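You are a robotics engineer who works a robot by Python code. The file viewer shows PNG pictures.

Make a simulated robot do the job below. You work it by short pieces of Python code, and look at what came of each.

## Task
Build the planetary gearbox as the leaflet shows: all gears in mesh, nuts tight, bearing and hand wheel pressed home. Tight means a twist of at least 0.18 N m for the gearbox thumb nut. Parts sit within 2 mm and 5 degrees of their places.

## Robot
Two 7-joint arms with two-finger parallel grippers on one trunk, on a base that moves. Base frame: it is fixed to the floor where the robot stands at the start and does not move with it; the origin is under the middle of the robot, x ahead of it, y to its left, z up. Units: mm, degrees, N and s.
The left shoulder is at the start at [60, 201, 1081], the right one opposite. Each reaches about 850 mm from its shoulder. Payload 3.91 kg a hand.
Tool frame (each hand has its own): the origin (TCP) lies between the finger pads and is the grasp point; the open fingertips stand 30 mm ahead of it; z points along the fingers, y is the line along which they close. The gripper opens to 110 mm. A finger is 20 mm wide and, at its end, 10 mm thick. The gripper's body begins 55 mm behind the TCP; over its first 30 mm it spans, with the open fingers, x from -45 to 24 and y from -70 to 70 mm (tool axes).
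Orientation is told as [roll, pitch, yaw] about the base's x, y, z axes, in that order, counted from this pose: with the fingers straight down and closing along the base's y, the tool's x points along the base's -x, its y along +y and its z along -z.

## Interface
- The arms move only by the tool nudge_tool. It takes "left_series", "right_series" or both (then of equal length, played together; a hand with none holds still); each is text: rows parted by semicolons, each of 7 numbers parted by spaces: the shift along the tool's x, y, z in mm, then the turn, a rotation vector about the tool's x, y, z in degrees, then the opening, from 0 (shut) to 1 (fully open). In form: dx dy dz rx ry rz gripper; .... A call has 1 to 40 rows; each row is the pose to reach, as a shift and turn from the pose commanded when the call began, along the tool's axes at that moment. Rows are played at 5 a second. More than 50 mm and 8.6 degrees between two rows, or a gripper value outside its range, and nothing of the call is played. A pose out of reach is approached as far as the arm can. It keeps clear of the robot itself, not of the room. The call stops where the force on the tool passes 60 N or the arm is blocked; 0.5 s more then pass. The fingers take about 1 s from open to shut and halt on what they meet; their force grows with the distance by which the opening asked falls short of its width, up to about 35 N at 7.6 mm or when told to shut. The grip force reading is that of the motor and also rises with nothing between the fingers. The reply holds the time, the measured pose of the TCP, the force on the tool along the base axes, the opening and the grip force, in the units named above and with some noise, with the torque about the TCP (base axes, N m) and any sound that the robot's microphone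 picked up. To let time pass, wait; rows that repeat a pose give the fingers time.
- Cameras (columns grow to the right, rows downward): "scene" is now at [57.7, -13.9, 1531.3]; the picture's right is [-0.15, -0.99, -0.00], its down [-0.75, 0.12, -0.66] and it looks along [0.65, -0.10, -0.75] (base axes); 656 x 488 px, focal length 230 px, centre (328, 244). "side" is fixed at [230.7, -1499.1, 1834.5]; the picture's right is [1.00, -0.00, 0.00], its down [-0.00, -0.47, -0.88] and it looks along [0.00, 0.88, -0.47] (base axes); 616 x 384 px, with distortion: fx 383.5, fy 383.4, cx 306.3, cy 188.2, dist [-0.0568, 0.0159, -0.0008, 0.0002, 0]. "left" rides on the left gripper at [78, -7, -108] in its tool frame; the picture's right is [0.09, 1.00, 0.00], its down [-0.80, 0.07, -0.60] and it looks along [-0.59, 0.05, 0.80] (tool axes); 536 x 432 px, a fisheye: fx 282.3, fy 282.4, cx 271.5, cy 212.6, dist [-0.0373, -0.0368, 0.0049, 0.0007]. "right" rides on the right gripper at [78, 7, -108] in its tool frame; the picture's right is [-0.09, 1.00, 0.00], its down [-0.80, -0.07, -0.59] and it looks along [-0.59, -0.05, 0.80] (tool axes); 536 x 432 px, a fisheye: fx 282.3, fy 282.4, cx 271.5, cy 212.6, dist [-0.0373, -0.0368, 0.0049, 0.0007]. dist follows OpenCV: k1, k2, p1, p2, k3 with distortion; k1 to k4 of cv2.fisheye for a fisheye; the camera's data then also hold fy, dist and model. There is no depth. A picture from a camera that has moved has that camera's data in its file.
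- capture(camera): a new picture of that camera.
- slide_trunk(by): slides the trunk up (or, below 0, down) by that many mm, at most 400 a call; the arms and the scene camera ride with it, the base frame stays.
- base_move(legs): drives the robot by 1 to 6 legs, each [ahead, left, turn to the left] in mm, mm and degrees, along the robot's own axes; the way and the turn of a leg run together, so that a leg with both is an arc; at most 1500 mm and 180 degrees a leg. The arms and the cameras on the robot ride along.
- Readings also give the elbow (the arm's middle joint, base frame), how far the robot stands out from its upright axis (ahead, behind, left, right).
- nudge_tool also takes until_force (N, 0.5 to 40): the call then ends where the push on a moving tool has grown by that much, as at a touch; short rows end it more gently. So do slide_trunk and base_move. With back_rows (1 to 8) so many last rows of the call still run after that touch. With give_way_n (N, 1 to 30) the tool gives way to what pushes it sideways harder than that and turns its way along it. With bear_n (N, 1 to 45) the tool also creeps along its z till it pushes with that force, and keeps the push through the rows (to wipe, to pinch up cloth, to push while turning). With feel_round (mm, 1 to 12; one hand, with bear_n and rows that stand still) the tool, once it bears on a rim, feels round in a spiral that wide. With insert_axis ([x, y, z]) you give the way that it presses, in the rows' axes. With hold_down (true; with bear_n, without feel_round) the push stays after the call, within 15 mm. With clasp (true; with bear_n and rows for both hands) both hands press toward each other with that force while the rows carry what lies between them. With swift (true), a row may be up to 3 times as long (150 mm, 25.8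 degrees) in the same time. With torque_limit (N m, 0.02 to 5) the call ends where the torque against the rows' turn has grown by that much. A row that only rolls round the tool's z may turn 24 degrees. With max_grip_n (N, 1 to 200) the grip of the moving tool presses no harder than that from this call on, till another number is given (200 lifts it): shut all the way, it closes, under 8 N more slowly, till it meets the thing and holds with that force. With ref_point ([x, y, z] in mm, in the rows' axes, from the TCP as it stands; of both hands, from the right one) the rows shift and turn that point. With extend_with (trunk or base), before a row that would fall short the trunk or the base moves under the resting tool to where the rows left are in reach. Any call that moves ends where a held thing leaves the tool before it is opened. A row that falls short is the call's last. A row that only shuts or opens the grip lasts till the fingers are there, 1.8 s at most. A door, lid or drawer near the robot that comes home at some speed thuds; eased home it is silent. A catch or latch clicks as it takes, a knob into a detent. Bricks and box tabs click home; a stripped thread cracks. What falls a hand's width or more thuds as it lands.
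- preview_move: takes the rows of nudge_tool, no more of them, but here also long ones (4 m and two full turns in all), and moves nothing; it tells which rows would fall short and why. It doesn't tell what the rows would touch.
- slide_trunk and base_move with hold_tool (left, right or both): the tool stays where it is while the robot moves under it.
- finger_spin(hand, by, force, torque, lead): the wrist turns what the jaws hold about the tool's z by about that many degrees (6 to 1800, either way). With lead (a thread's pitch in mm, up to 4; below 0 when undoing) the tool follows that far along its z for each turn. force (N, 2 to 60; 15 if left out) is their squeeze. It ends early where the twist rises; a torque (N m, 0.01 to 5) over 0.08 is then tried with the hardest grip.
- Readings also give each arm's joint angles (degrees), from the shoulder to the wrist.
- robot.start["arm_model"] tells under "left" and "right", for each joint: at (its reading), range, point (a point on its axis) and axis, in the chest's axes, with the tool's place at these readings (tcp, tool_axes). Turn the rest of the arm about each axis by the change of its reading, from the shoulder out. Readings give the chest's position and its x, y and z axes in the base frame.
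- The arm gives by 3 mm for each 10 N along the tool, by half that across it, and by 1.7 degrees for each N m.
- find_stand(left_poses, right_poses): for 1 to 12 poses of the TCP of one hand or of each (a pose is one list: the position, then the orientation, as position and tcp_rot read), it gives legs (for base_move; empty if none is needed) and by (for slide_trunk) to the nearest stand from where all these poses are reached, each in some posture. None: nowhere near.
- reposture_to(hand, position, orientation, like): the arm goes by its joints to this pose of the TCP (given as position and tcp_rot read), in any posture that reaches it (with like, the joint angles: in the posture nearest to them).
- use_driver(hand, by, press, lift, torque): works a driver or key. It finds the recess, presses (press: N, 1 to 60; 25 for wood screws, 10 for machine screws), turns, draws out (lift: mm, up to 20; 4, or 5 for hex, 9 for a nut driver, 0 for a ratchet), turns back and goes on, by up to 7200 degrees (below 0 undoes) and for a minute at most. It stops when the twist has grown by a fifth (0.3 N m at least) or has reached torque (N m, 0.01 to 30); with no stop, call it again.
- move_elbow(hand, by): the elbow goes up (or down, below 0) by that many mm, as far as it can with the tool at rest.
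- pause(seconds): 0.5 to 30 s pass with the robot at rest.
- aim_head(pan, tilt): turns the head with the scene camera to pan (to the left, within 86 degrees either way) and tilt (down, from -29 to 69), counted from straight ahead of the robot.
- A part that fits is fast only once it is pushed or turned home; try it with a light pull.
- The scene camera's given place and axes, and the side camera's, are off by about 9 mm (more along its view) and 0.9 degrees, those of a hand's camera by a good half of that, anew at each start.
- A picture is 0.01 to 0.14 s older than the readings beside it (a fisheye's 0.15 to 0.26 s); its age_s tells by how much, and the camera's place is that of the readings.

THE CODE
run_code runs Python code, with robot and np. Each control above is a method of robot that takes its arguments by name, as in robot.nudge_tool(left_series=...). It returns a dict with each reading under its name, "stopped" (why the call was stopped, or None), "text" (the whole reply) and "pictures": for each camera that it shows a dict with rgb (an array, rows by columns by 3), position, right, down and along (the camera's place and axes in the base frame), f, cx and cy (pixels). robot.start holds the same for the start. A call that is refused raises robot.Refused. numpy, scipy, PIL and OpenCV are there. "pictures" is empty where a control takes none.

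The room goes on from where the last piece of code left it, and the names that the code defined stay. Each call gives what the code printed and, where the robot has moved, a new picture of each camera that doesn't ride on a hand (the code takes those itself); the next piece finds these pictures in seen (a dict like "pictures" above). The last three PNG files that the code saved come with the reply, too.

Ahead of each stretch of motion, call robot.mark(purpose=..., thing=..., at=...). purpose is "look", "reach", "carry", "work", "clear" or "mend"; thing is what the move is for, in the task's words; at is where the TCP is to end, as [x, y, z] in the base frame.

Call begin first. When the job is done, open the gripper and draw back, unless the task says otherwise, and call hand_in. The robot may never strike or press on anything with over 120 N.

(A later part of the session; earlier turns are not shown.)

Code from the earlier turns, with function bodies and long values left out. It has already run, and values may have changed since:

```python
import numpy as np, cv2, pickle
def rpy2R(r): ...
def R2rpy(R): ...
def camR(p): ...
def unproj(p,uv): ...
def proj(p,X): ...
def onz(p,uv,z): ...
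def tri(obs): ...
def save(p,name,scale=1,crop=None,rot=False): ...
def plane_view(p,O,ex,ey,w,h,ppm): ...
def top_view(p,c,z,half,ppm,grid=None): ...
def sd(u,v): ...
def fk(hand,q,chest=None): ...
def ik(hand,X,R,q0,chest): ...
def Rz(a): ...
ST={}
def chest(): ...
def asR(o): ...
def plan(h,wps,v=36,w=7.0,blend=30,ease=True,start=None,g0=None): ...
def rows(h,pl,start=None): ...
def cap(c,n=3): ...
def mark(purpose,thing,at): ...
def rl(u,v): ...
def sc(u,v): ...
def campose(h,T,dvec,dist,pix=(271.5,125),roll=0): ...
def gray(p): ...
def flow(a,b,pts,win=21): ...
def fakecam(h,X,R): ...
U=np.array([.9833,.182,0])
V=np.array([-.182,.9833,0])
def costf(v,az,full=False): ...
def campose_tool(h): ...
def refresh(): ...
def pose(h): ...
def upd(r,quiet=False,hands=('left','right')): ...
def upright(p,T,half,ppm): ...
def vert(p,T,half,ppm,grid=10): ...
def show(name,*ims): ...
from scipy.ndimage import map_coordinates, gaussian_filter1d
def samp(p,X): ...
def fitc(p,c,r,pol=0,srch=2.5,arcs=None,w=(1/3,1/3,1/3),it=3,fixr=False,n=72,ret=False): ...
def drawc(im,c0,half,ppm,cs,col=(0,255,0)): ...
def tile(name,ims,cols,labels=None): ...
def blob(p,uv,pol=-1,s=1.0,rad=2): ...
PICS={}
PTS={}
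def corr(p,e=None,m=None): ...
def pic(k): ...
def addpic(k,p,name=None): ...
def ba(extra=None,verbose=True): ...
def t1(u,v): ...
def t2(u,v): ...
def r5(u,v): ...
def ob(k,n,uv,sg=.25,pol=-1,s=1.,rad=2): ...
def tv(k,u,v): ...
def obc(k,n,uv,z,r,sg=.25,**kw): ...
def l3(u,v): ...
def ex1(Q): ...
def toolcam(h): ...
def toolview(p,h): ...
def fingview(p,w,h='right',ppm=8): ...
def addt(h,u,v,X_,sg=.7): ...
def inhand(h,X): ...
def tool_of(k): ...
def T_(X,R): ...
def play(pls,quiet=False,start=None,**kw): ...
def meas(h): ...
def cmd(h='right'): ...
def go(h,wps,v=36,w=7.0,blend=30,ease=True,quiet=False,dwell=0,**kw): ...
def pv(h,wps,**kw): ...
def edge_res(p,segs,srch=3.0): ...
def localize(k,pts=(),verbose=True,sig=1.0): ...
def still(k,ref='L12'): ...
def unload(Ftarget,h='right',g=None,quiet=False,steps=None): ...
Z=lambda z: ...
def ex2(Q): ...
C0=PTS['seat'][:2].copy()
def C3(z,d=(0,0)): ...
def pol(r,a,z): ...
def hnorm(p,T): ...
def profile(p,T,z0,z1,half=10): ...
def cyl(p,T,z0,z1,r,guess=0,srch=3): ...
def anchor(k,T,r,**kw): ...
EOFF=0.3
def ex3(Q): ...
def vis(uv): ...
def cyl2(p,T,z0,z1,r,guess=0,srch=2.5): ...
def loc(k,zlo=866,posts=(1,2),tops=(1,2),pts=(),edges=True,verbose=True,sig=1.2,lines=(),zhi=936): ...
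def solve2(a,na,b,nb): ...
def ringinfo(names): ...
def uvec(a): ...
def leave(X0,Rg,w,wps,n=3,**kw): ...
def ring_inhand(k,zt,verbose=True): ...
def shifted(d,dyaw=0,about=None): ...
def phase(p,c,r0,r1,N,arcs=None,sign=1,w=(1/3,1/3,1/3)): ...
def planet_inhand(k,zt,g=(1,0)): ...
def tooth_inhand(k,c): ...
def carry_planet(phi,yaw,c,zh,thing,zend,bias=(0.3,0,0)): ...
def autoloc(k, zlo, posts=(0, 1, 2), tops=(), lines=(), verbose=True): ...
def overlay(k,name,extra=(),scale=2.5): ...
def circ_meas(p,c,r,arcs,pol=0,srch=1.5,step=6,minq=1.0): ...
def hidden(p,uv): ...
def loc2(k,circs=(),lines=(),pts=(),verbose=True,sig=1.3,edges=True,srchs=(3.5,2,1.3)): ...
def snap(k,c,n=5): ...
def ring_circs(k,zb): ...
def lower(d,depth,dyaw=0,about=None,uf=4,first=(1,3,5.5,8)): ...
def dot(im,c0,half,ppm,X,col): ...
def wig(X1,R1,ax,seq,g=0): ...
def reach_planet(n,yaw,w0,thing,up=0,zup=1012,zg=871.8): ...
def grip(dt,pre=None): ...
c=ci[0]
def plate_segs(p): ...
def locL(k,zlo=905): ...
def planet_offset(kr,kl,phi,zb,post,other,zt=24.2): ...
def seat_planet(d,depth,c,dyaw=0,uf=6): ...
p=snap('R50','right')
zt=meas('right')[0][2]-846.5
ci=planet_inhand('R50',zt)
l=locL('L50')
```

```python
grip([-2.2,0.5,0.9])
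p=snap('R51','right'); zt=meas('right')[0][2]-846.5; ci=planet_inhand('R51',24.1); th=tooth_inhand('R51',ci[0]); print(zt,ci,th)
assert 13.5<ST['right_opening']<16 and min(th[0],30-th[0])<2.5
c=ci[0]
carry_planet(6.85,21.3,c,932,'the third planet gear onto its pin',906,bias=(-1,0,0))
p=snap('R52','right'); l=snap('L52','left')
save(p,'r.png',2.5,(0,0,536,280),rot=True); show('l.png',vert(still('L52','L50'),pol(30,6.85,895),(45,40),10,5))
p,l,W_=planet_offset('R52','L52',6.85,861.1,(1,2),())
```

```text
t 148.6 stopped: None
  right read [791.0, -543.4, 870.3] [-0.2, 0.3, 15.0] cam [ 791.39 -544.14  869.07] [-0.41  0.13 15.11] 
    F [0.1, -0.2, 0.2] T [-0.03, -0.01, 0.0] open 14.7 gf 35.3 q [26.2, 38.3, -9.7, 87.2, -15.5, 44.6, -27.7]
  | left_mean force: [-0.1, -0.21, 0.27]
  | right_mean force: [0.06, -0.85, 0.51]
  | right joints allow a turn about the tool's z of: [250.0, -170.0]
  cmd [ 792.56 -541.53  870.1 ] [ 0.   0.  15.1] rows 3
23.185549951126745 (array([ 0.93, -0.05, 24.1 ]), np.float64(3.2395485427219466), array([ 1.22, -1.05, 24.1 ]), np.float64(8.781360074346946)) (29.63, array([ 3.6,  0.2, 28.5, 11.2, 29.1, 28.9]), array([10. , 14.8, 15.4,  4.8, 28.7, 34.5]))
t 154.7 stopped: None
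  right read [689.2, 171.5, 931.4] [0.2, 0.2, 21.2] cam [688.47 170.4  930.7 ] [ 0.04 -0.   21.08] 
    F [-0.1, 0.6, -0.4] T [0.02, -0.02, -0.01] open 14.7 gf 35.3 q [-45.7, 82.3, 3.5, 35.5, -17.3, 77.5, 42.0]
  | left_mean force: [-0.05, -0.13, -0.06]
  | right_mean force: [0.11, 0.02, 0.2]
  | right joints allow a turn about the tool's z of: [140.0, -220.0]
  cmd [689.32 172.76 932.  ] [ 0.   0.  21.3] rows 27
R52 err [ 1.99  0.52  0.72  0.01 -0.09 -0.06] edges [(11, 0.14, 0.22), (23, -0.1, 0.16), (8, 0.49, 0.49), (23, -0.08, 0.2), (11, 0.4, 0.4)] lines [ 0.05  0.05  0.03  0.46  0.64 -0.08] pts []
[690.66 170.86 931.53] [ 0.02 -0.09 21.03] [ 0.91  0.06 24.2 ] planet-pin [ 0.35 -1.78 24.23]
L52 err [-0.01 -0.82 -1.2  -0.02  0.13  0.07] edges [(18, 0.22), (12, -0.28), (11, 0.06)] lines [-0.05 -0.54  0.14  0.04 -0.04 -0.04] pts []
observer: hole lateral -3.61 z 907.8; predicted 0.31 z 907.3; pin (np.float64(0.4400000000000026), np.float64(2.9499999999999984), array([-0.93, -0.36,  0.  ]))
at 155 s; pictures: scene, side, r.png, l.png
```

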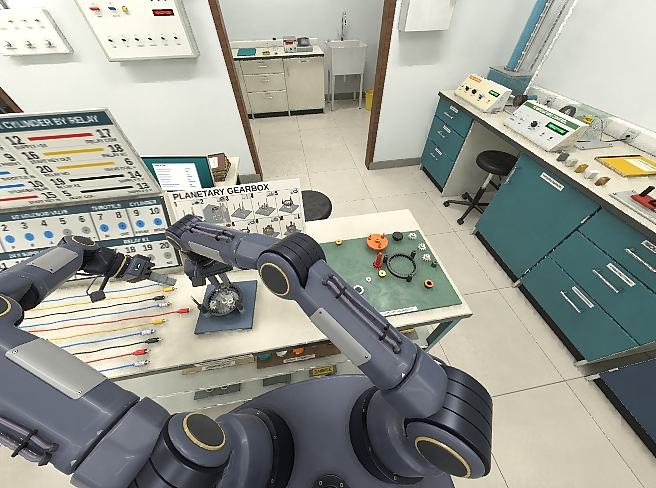

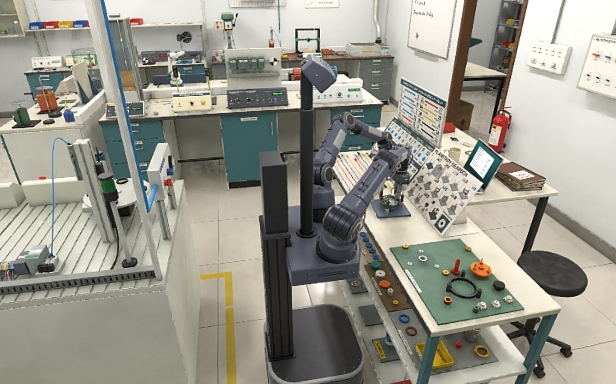

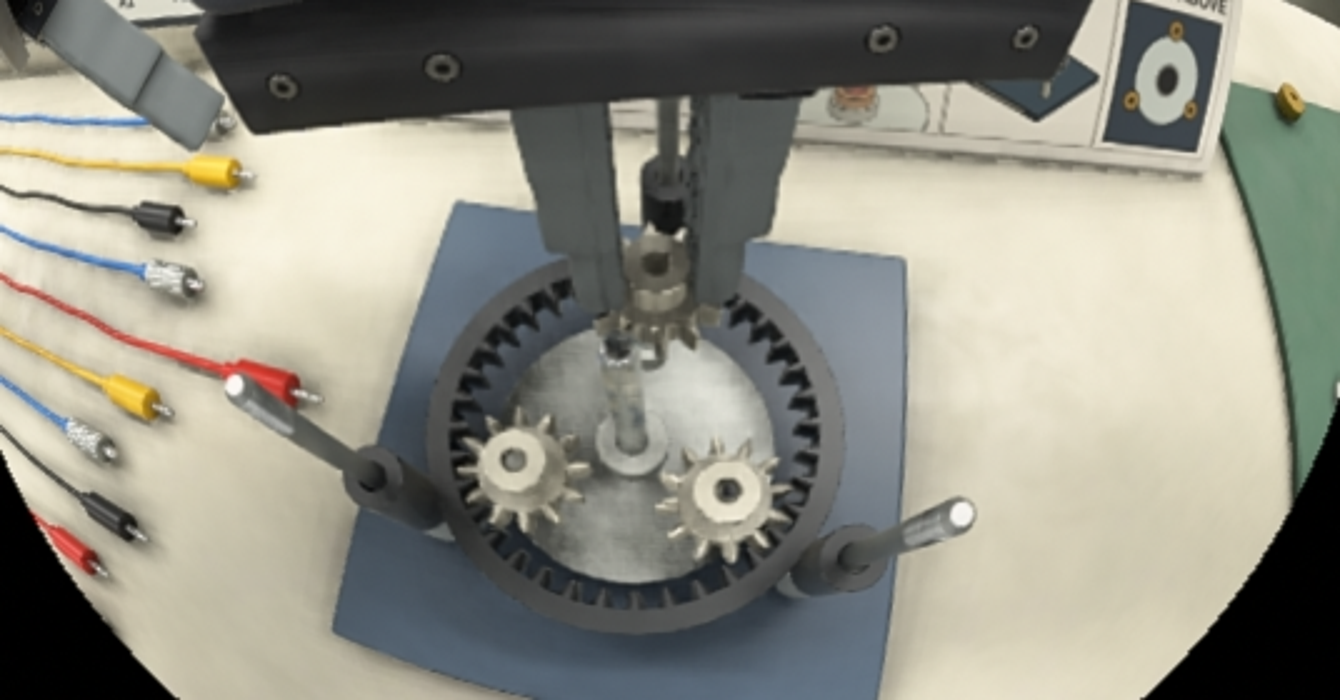

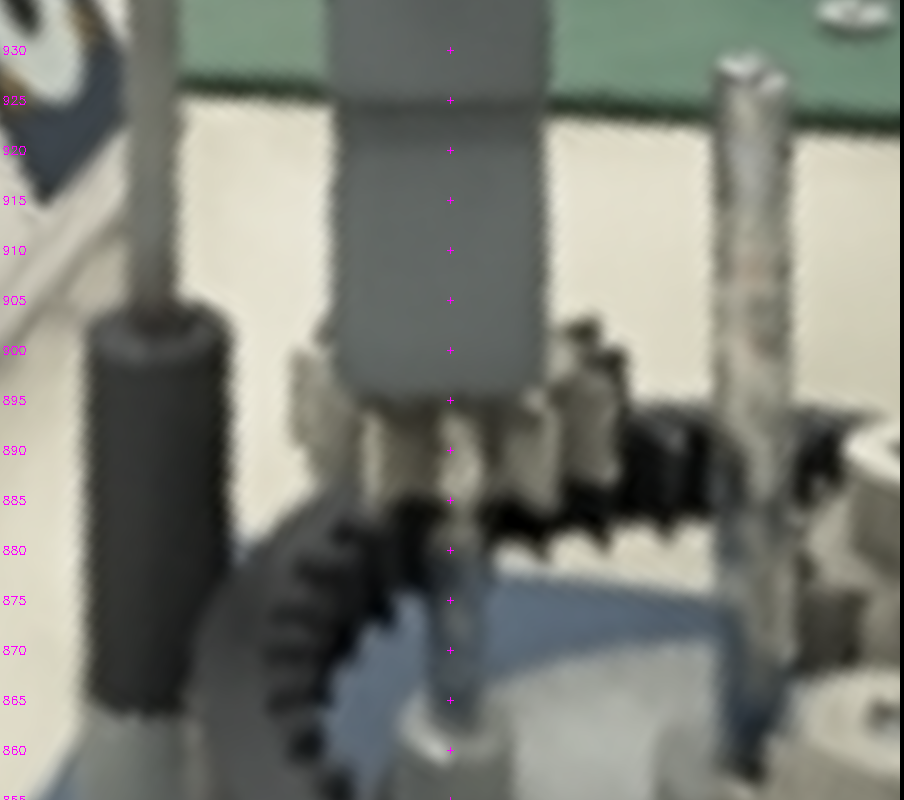

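```python
k='R52'
p=loc2(k,circs=ring_circs(k,861.1)+[(PTS['pt%d'%i],1.75,[(0,330)],-1,30) for i in(1,2)],lines=[(PTS['pt%d'%i],z,z+10,2.9) for i in(1,2) for z in(905,915,925)])
X9,Rt=tool_of(k); ci=planet_inhand(k,24.0); W_=X9+Rt@ci[0]; print(X9,'planet-nominal pin',W_-pol(30,6.85,883))
def planets_seen(k,phis,zb):
    p=pic(k); out=[]
    for a_ in phis:
        c1,r1,e=fitc(p,pol(30,a_,zb+21.3),8,-1,1.5); d=c1-C3(0); ph=phase(p,np.r_[c1[:2],zb+10],14,16,12,[(0,90),(90,180),(180,270),(270,360)])
        print(a_,d[:2],round(r1,2),'r %.2f az %.2f'%(np.hypot(*d[:2]),np.degrees(np.arctan2(d[1],d[0]))%360),'teeth',ph); out.append(c1)
    return out
planets_seen(k,(126.85,246.85),861.1)
print('carrier hub',fitc(p,C3(862.4),10,0,1.5,arcs=[(60,300)])[0]-C3(0),'disc',fitc(p,C3(852.4),40,-1,2,arcs=[(160,215),(45,90),(285,330)])[0]-C3(0))
print('shoulder',cyl2(p,pol(30,6.85,0),854,860,5.7)[:3],'pin',cyl2(p,pol(30,6.85,0),864,872,2.7)[:3])
show('t1.png',drawc(top_view(p,pol(30,6.85,0),862.4,15,16),pol(30,6.85,0),15,16,[(pol(30,6.85,0),5.7)]),top_view(p,C0,873,58,7,grid=10))
```

```text
R52 err [ 2.1   0.22  0.97  0.06 -0.03 -0.03] edges [(11, 0.13, 0.25), (23, 0.05, 0.11), (8, 0.68, 0.68), (23, -0.02, 0.14), (9, 0.59, 0.59), (12, 0.01, 0.03), (12, 0.01, 0.07)] lines [ 0.02  0.02  0.03  0.55 -0.09  0.  ] pts []
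[690.64 170.69 931.72] planet-nominal pin [ 0.2  -1.96 24.72]
126.85 [-18.82  23.5 ] 7.85 r 30.11 az 128.69 teeth (22.16, array([21.7, 21.9, 21.9, 23.4]), array([17.9, 22.7, 18.2, 14. ]))
246.85 [-11.87 -27.38] 7.79 r 29.84 az 246.57 teeth (22.52, array([11.1, 21.9, 22.3, 26.4]), array([ 4.2, 17.6, 28.1,  8.7]))
carrier hub [ -0.7  -0.  862.4] disc [ -0.6    0.09 852.4 ]
shoulder (np.float64(-0.39999999999999813), np.float64(5.4), array([ 0.32, -0.95,  0.  ])) pin (np.float64(-2.1399999999999997), np.float64(2.45), array([ 0.32, -0.95,  0.  ]))
at 155 s; pictures: t1.png
```

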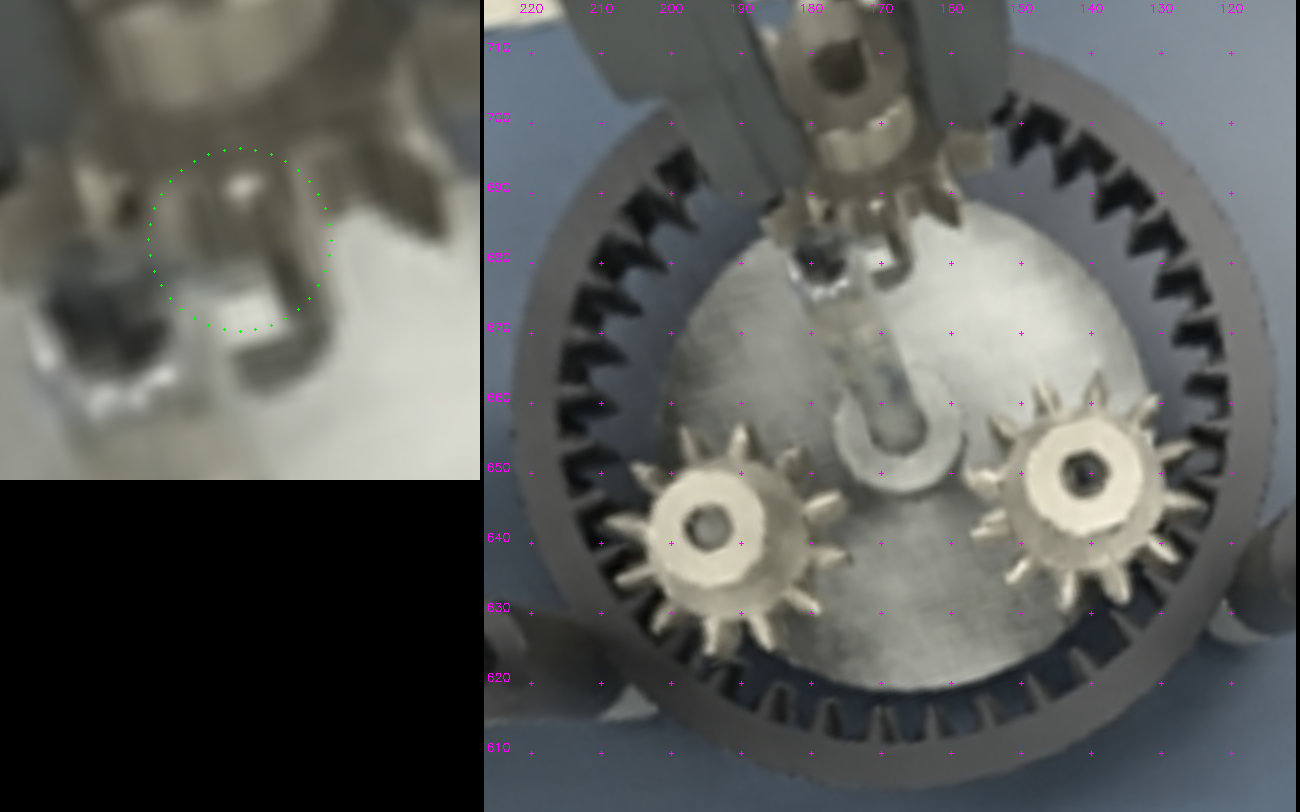

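```python
seat_planet([-0.7,2.45],25.8,c,-0.8)
p=snap('R53','right'); l=snap('L53','left')
save(p,'r.png',2.5,(0,0,536,280),rot=True); show('l.png',vert(still('L53','L52'),pol(30,6.85,880),(45,40),10,5))
```

```text
t 157.3 stopped: None
  right read [688.3, 172.5, 906.5] [-0.1, 0.2, 20.3] cam [689.36 173.68 906.88] [-0.24  0.26 20.36] 
    F [0.8, -0.3, -0.3] T [0.01, 0.01, 0.03] open 14.7 gf 34.6 q [-45.5, 85.1, 3.2, 34.4, -17.3, 76.0, 42.9]
  | right joints allow a turn about the tool's z of: [140.0, -220.0]
  cmd [688.63 175.2  906.2 ] [ 0.   0.  20.5] rows 12
  went down 24.4
at 157 s; pictures: scene, side, r.png, l.png
```

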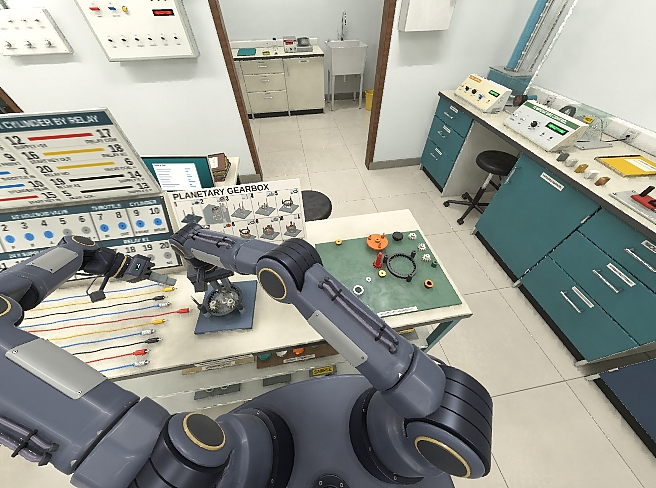

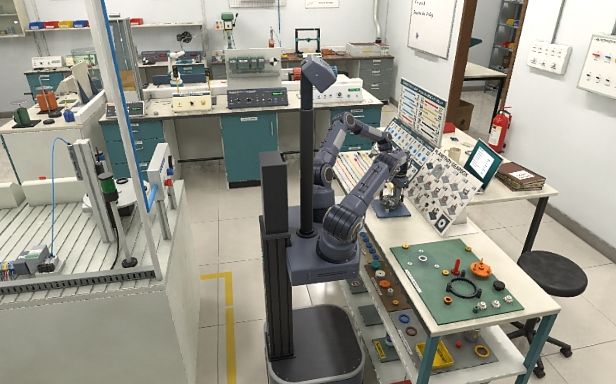

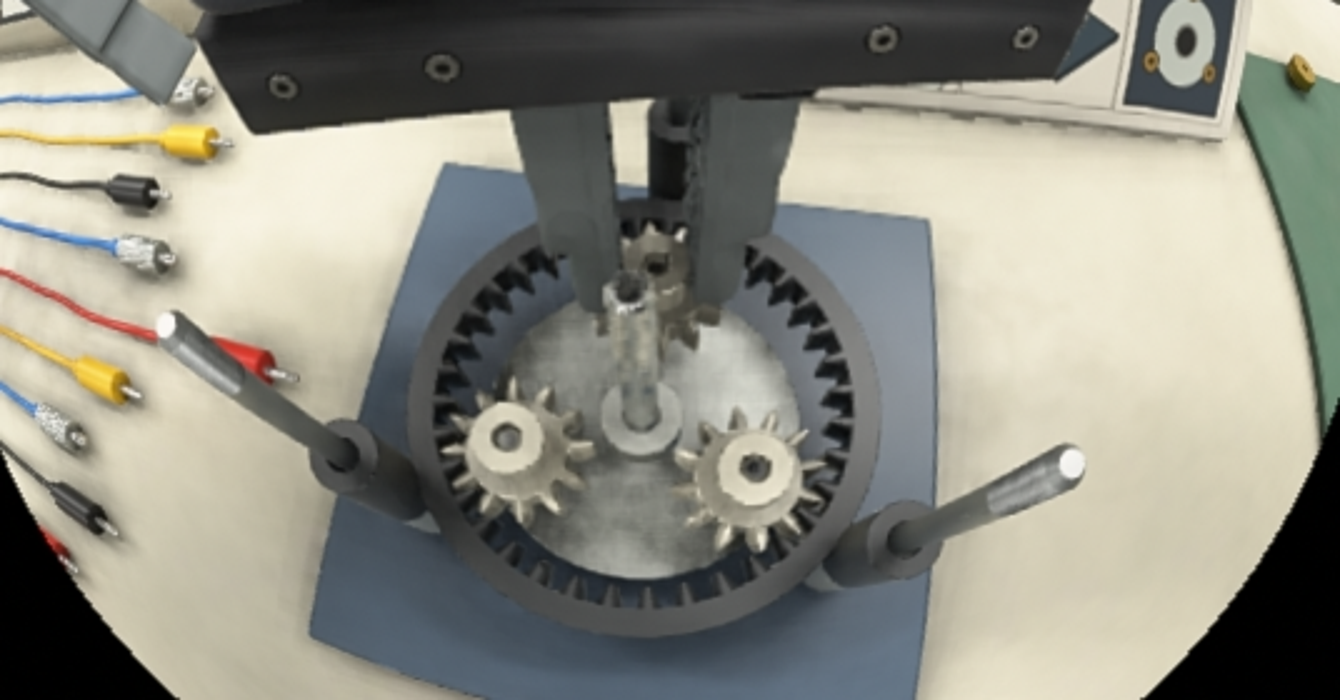

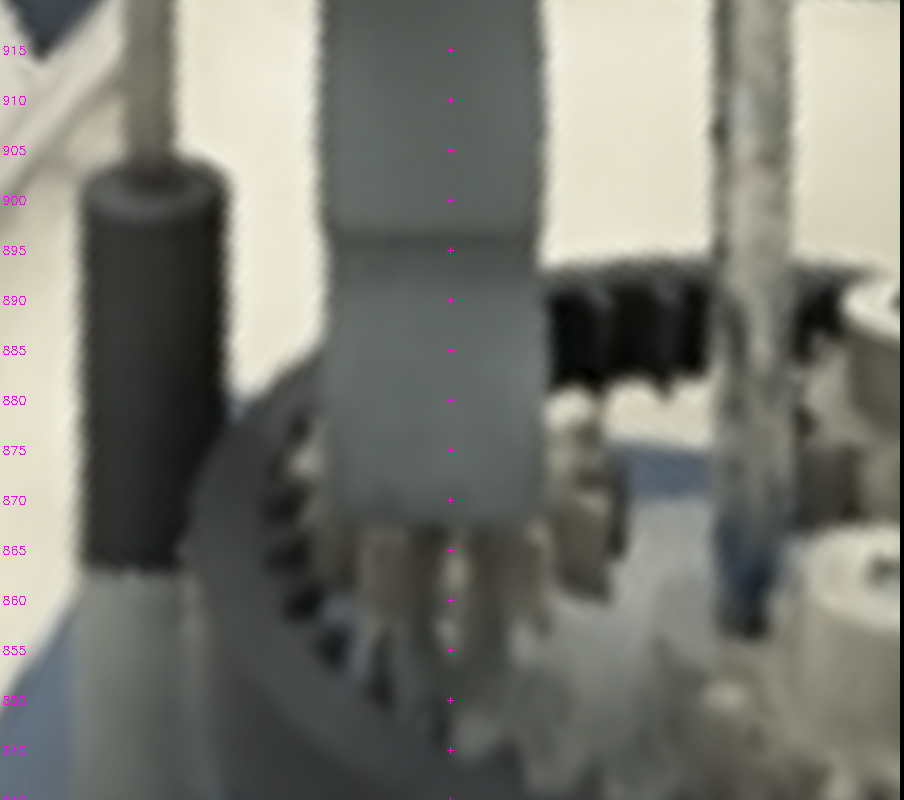

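```python
k='R53'
p=loc2(k,circs=ring_circs(k,861.1)+[(PTS['pt%d'%i],1.75,[(0,330)],-1,30) for i in(1,2)],lines=[(PTS['pt%d'%i],z,z+10,2.9) for i in(1,2) for z in(905,915,925)])
planets_seen(k,(127.8,247.7),861.1)
X9,Rt=tool_of(k); ci=planet_inhand(k,24.0); d=X9+Rt@[0.93,0,24.1]-C3(0); print(X9,R2rpy(Rt),d,np.degrees(np.arctan2(d[1],d[0])))
co=PTS['carO']
for kk,azs in(('R37',(70,-50)),('R30',(70,190)),('R4',(190,))):
    for a_ in azs:
        c1,r_,e=fitc(pic(kk),co+30*uvec(a_)-[0,0,.3],5.7,0,2.5,arcs=[(60,260)] if kk=='R37' else [(170,400)],fixr=True); d=c1-co; print(kk,np.degrees(np.arctan2(d[1],d[0])),np.hypot(*d[:2]),e)
show('t1.png',top_view(pic('R37'),co,863.4,45,7,grid=10),top_view(pic('R30'),co,863.4,45,7,grid=10))
```

```text
R53 err [ 0.23 -0.34  0.84  0.07 -0.05 -0.02] edges [(11, 0.0, 0.15), (22, -0.02, 0.13), (22, -0.08, 0.13), (6, 0.71, 0.71), (12, 0.07, 0.07), (12, 0.01, 0.02)] lines [ 0.03  0.03  0.73  0.57 -0.05 -0.09] pts []
127.8 [-19.03  23.33] 7.82 r 30.10 az 129.21 teeth (21.71, array([22.2, 21.3, 21.1, 22.7]), array([18.4, 25.1, 21.2, 13.5]))
247.7 [-11.74 -27.78] 7.7 r 30.16 az 247.10 teeth (22.33, array([10.4, 22.5, 22.5, 26. ]), array([ 9.6, 15.1, 25.5,  6.2]))
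[689.7  173.45 907.81] [-0.19  0.19 20.34] [ 29.1    4.22 883.71] 8.248837311377098
R37 68.85240062350607 29.866667997703967 0.17442893976978735
R37 -52.06022524802231 29.53596036388015 0.13396063465657174
R30 67.61340600583208 29.870772501171388 0.2179227554579608
R30 -170.84598446914117 30.163885474178876 0.17817296842102567
R4 -175.41040095443586 29.7956605338008 0.4056577808585493
at 157 s; pictures: t1.png
```

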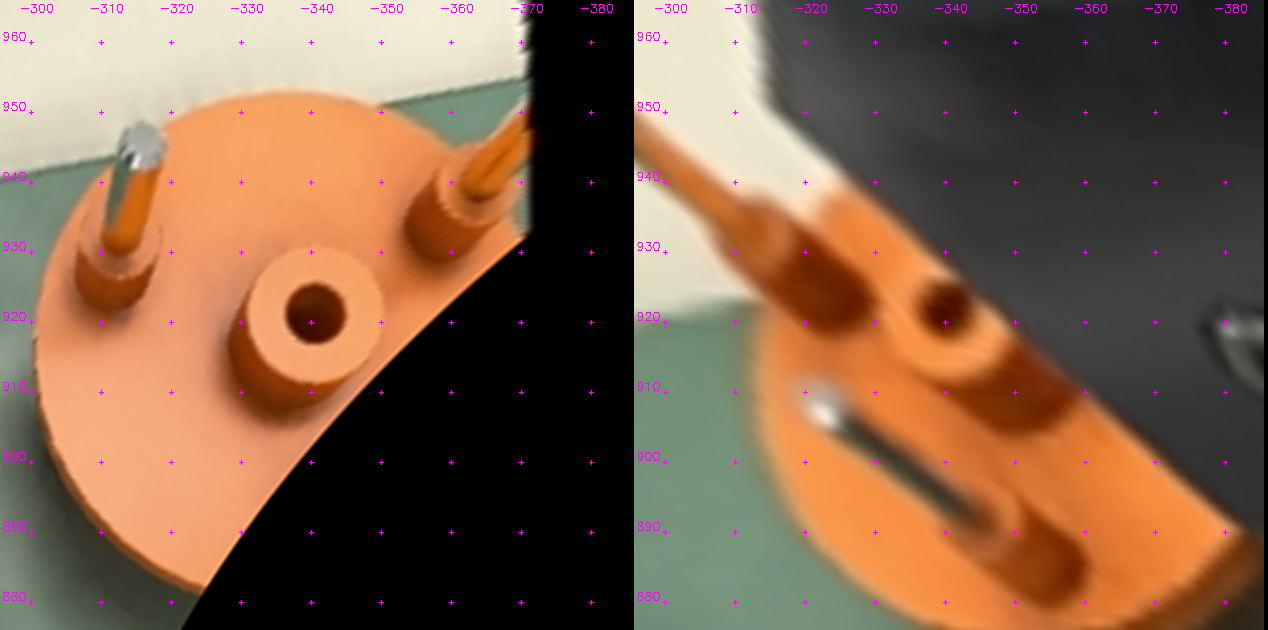

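```python
X0,Rg=cmd(); Ro=asR(68.3); Xo=np.r_[co[:2],0]-Ro[:,0]*4
d=np.r_[X0[:2]-Xo[:2],0]; d/=np.linalg.norm(d)
pl=leave(X0,Rg,22,[(np.r_[X0[:2],1012],Rg,22),(Xo+d*60+[0,0,995],Ro,30),(Xo+[0,0,955],Ro,None),(Xo+[0,0,899],Ro,None)],v=42,blend=30)
pl+=[pl[-1]]*3
print('least distance to the leaflet edge',min(np.hypot(max(0,(-232-p_@V)),max(0,820+(p_[2]-30-821)*.575-p_@U)) for p_,_,_ in pl))
mark('reach','the orange carrier with its sun gear',Xo+[0,0,885.5])
play({'right':pl})
p=snap('R54','right'); l=snap('L54','left')
zt=meas('right')[0][2]-863.7; q=toolview(p,'right'); print(zt,fitc(q,[4,0,zt],4.3,1,2.8),fitc(q,[4,0,zt+10.4],40,0,2.8,arcs=[(-70,70)]))
save(p,'r.png',2.5,(0,0,536,280),rot=True); l=locL('L54'); show('l.png',vert(l,(C0[0],C0[1],885),(70,55),8,5))
```

```text
least distance to the leaflet edge 124.22426321579253
t 163.3 stopped: None
  right read [922.7, -337.9, 900.2] [0.1, 0.2, 68.2] cam [ 923.69 -339.81  898.68] [-0.06  0.02 68.25] 
    F [-1.0, 0.5, -0.2] T [-0.01, 0.01, 0.0] open 29.7 gf 0.1 q [11.1, 55.8, 7.1, 60.2, -28.7, 64.6, -52.4]
  | left_mean force: [0.15, 0.11, -0.12]
  | right_mean force: [-0.09, 0.02, -0.25]
  | right joints allow a turn about the tool's z of: [260.0, -130.0]
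  cmd [ 922.51 -336.75  899.  ] [ 0.   0.  68.3] rows 25
35.74220288871504 (array([ 2.07,  0.57, 35.74]), np.float64(4.2788855811110595), np.float64(0.11146771271392071)) (array([ 1.73,  0.69, 46.14]), np.float64(39.92755900195452), np.float64(0.13726911678999512))
L54 err [-0.1  -0.8  -1.15 -0.01  0.15  0.07] edges [(18, 0.18), (14, -0.05), (11, 0.03)] lines [-0.06 -0.66  0.12  0.09 -0.05 -0.05] pts []
at 163 s; pictures: scene, side, r.png, l.png
```

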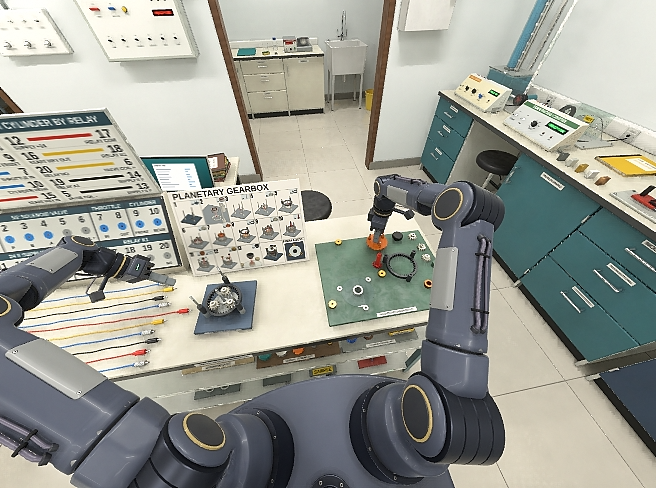

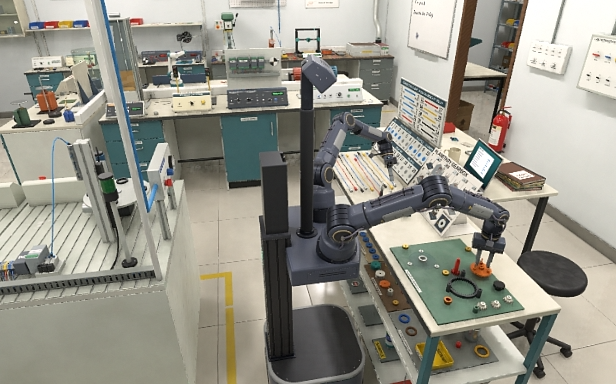

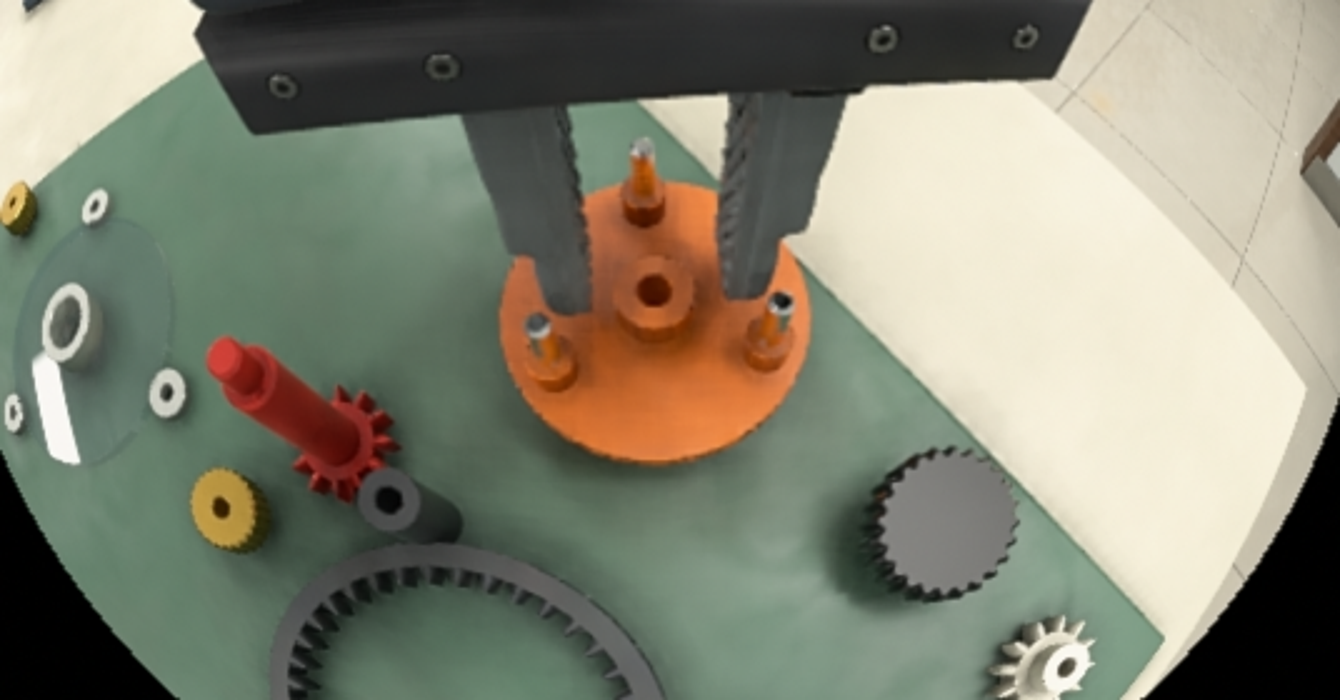

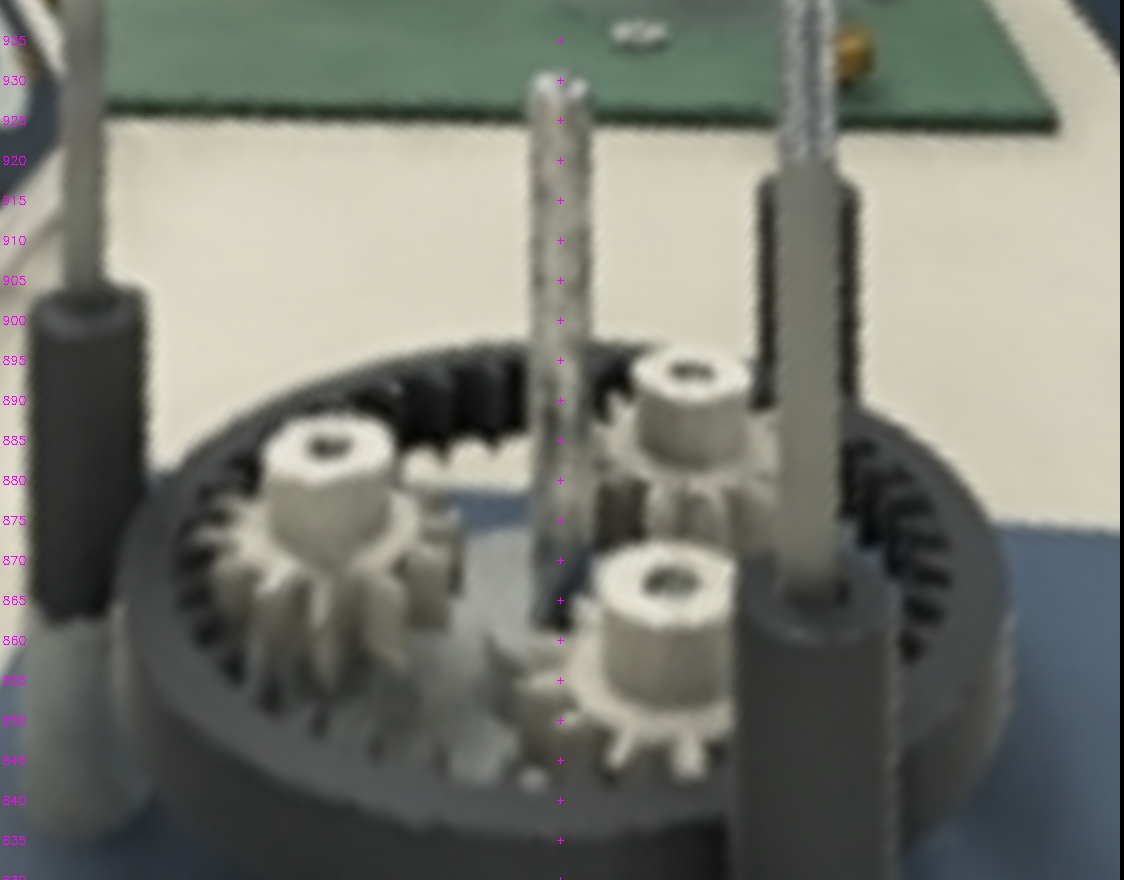

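```python
X0,Rg=cmd(); X1=X0+Rg@[-1.9,0.6,0]
play({'right':[(X1-[0,0,d],Rg,30/110) for d in(4,11,13.3)]+[(X1-[0,0,13.3],Rg,0)]*2})
p=snap('R55','right'); hb=fitc(toolview(p,'right'),[4,0,22.4],4.3,1,1.5); print('hub in hand',hb)
assert 17<ST['right_opening']<21
X1,_=cmd(); Rk=asR(9.8); Xp=C3(0)-Rk@[hb[0][0],0,0]+[-0.5,0.8,0.3]
mark('carry','the orange carrier onto the shaft',Xp+[0,0,922])
pl=[(X1+[0,0,d],Rg,0) for d in(10,35)]
pl+=plan('right',[(X1+[-10,15,110],Rg,None),(Xp+[45,-110,1034],Rk,None),(Xp+[0,0,1032],Rk,None),(Xp+[0,0,995],Rk,None)],v=40,blend=25,start=(X1+[0,0,35],Rg))
pl+=[pl[-1]]*3
play({'right':pl})
p=snap('R56','right'); l=snap('L56','left',10); l=locL('L56')
save(p,'r.png',2.5,(0,0,536,280),rot=True); show('l.png',vert(l,C3(950),(50,35),12,5))
```

```text
t 165.1 stopped: None
  right read [923.6, -336.6, 886.5] [0.2, 0.3, 68.2] cam [ 922.73 -337.44  886.28] [ 0.04  0.08 68.28] 
    F [-0.1, 0.2, 0.9] T [-0.02, -0.03, 0.0] open 18.7 gf 35.1 q [11.2, 57.2, 6.9, 59.9, -28.9, 63.5, -52.1]
  | left_mean force: [0.19, -0.23, -0.41]
  | right_mean force: [0.1, 0.12, 0.74]
  | right joints allow a turn about the tool's z of: [260.0, -130.0]
  cmd [ 922.65 -334.76  885.7 ] [ 0.   0.  68.3] rows 5
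hub in hand (array([ 4.94,  0.09, 22.4 ]), np.float64(4.208534298436876), np.float64(0.07897241385571926))
t 169.8 stopped: None
  right read [664.1, 168.3, 993.4] [0.1, 0.2, 9.9] cam [663.72 167.74 994.72] [-0.15  0.15  9.87] 
    F [-0.2, 0.1, -1.0] T [-0.02, -0.03, 0.02] open 18.7 gf 34.8 q [-49.4, 75.5, 1.8, 38.7, -14.4, 81.7, 54.8]
  | left_mean force: [0.08, -0.11, 0.01]
  | right_mean force: [-0.18, -0.13, -0.73]
  | right joints allow a turn about the tool's z of: [130.0, -240.0]
  cmd [664.06 170.44 995.3 ] [0.  0.  9.8] rows 23
L56 err [-0.09 -0.83 -1.17 -0.03  0.13  0.06] edges [(18, 0.24), (13, -0.09), (11, 0.03)] lines [ 0.   -0.52  0.1  -0.01 -0.01 -0.01] pts []
at 170 s; pictures: scene, side, r.png, l.png
```

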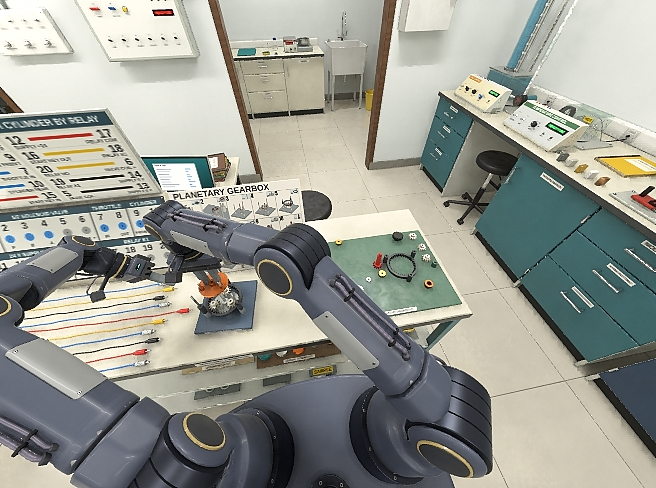

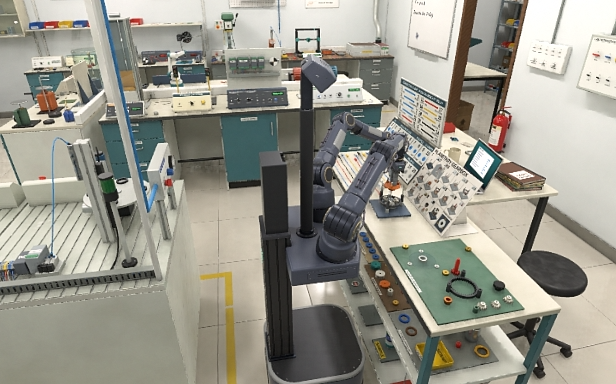

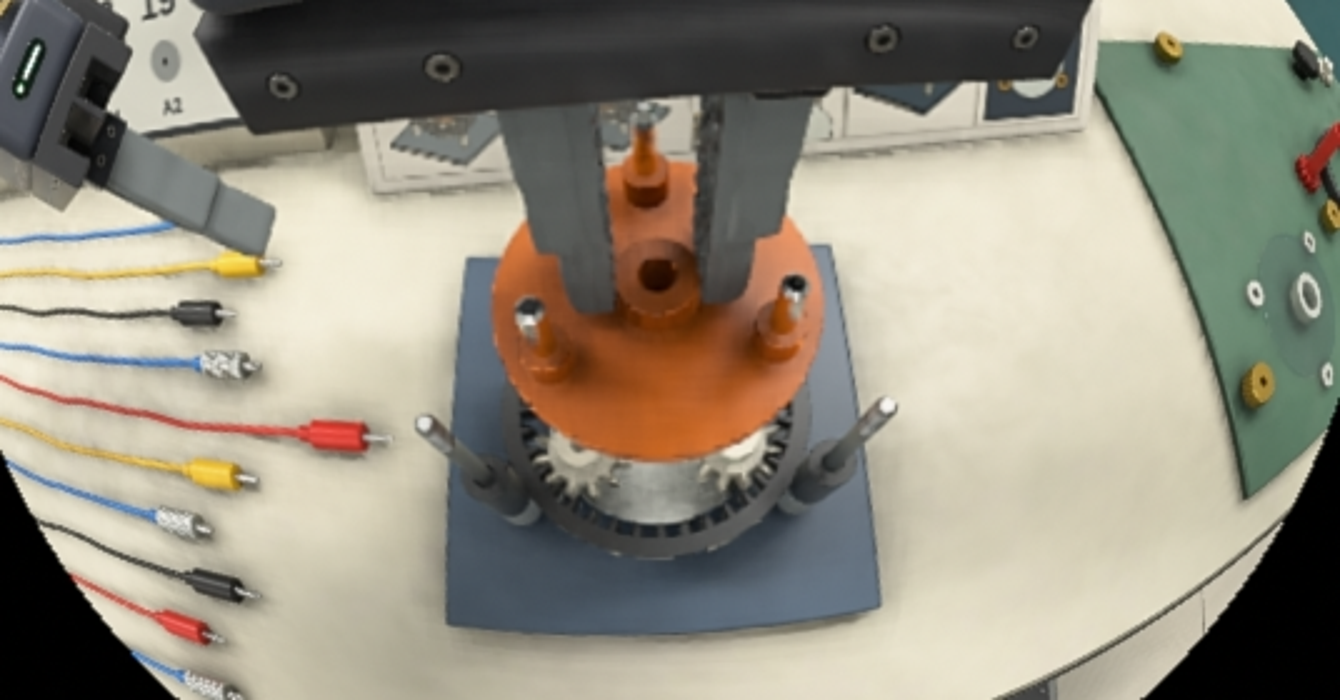

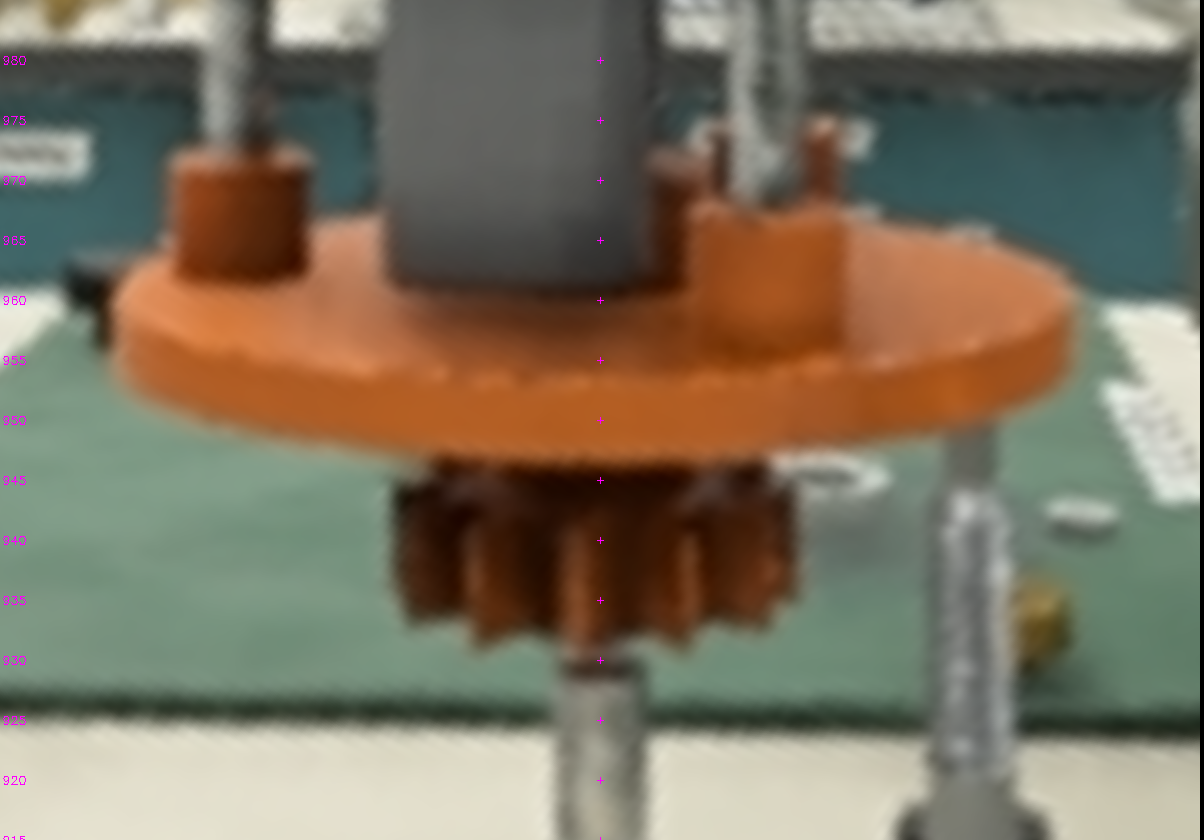

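```python
k='R56'
TOPS=[(PTS['pt%d'%i],1.75,[(0,330)],-1,30) for i in(1,2)]
PL=lambda zs:[(PTS['pt%d'%i],z,z+10,2.9) for i in(1,2) for z in zs]
loc2(k,circs=[(C3(861.1),54.45,[(150,225)],1,5)],lines=PL((905,915,925)),verbose=False)
p=loc2(k,circs=[(C3(861.1),54.45,[(150,225)],1,5)]+TOPS,lines=PL((905,915,925)),srchs=(1.5,1.2))
X9,Rt=tool_of(k); q=toolview(p,'right')
hb=fitc(q,[4.9,0,22.6],4.3,1,1.5); dk=fitc(q,[4.9,0,33],40,0,1.5,arcs=[(-100,100)]); print(hb,dk)
print(X9,R2rpy(Rt),'hub',X9+Rt@hb[0]-C3(0),'disc',X9+Rt@dk[0]-C3(0))
print('shaft',cyl2(l,C3(0),908,922,3.8)[:3],'disc',cyl2(l,C3(0),956,958.5,40.2,0,3)[:2],'sun',cyl2(l,C3(0),937,942,16.8,0,3)[:2])
for a_ in(60,-60,180):
    c1=fitc(q,dk[0]+30*uvec(a_)-[0,0,10.2],5.7,0,2,arcs=[(-90,90)],fixr=True)[0]; d=Rt@(c1-dk[0]); print(np.degrees(np.arctan2(d[1],d[0])),np.hypot(*d[:2]))
print('shaft top in R53',fitc(pic('R53'),C3(928.5),3.8,0,1.5,arcs=[(90,300)],fixr=True)[0]-C3(0),cyl2(pic('R53'),C3(0),905,920,3.8)[:3])
```

```text
R56 err [ 1.45  0.57 -0.52  0.01  0.16 -0.02] edges [(23, 0.21, 0.22), (12, 1.42, 1.42), (23, 0.22, 0.29), (9, -0.2, 0.2), (12, -0.06, 0.18), (12, 0.02, 0.16)] lines [ 0.04  0.04  0.01  0.16 -0.12  0.06] pts []
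(array([ 4.65,  0.  , 22.6 ]), np.float64(4.240123240301743), np.float64(0.10339624940757386)) (array([ 5.53,  0.1 , 33.  ]), np.float64(39.615857209541154), np.float64(0.13212614222618196))
[664.85 168.3  993.99] [-0.12  0.3   9.85] hub [  0.47  -1.37 971.41] disc [ -0.47  -1.45 961.02]
shaft (np.float64(0.14000000000000234), np.float64(3.8499999999999988), array([-0.97, -0.25,  0.  ])) disc (np.float64(-0.699999999999998), np.float64(39.900000000000006)) sun (np.float64(-0.4999999999999978), np.float64(16.800000000000004))
128.90201319363763 29.600796425674726
-108.46834083598948 29.60877085872363
9.950603425234197 30.512253092527427
shaft top in R53 [  1.48   1.29 928.5 ] (np.float64(-0.1399999999999979), np.float64(4.049999999999998), array([ 0.35, -0.94,  0.  ]))
at 170 s; pictures: none, as the robot has not moved
```

```python
X1,R1=shifted([-0.85,1.5]); ax=X1+R1@[4.9,0,0]; z0=meas('right')[0][2]
seq=[(d,0) for d in(1,3,5.5,8,12,17,22,27,32,37,42,47,52,56,59)]+[(60.5,1.2),(62,-1.5),(64.5,-0.3),(68,-0.3),(71,-0.3),(74,-0.3),(76,-0.3)]
play({'right':wig(X1,R1,ax,seq)},until_force=6); print('went down',z0-meas('right')[0][2])
p=snap('R57','right'); l=snap('L57','left'); l=locL('L57')
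save(p,'r.png',2.5,(0,0,536,280),rot=True); show('l.png',vert(l,C3(885),(70,45),8,5))
```

```text
t 174.4 stopped: None
  right read [661.6, 171.8, 922.0] [-0.2, -0.2, 9.4] cam [662.49 171.23 922.65] [-0.45 -0.14  9.46] 
    F [-0.2, -1.2, 4.3] T [-0.03, 0.04, 0.02] open 18.7 gf 35.2 q [-48.5, 80.3, 0.8, 42.6, -14.8, 73.0, 56.1]
  | right joints allow a turn about the tool's z of: [130.0, -240.0]
  cmd [663.21 171.92 919.3 ] [0.  0.  9.5] rows 22
went down 71.73484946517465
L57 err [ 0.09 -0.72 -1.48 -0.06  0.13  0.06] edges [(18, 0.31), (6, -0.3), (11, 0.12)] lines [ 0.01 -0.63  0.17 -0.03  0.01  0.01] pts []
at 174 s; pictures: scene, side, r.png, l.png
```

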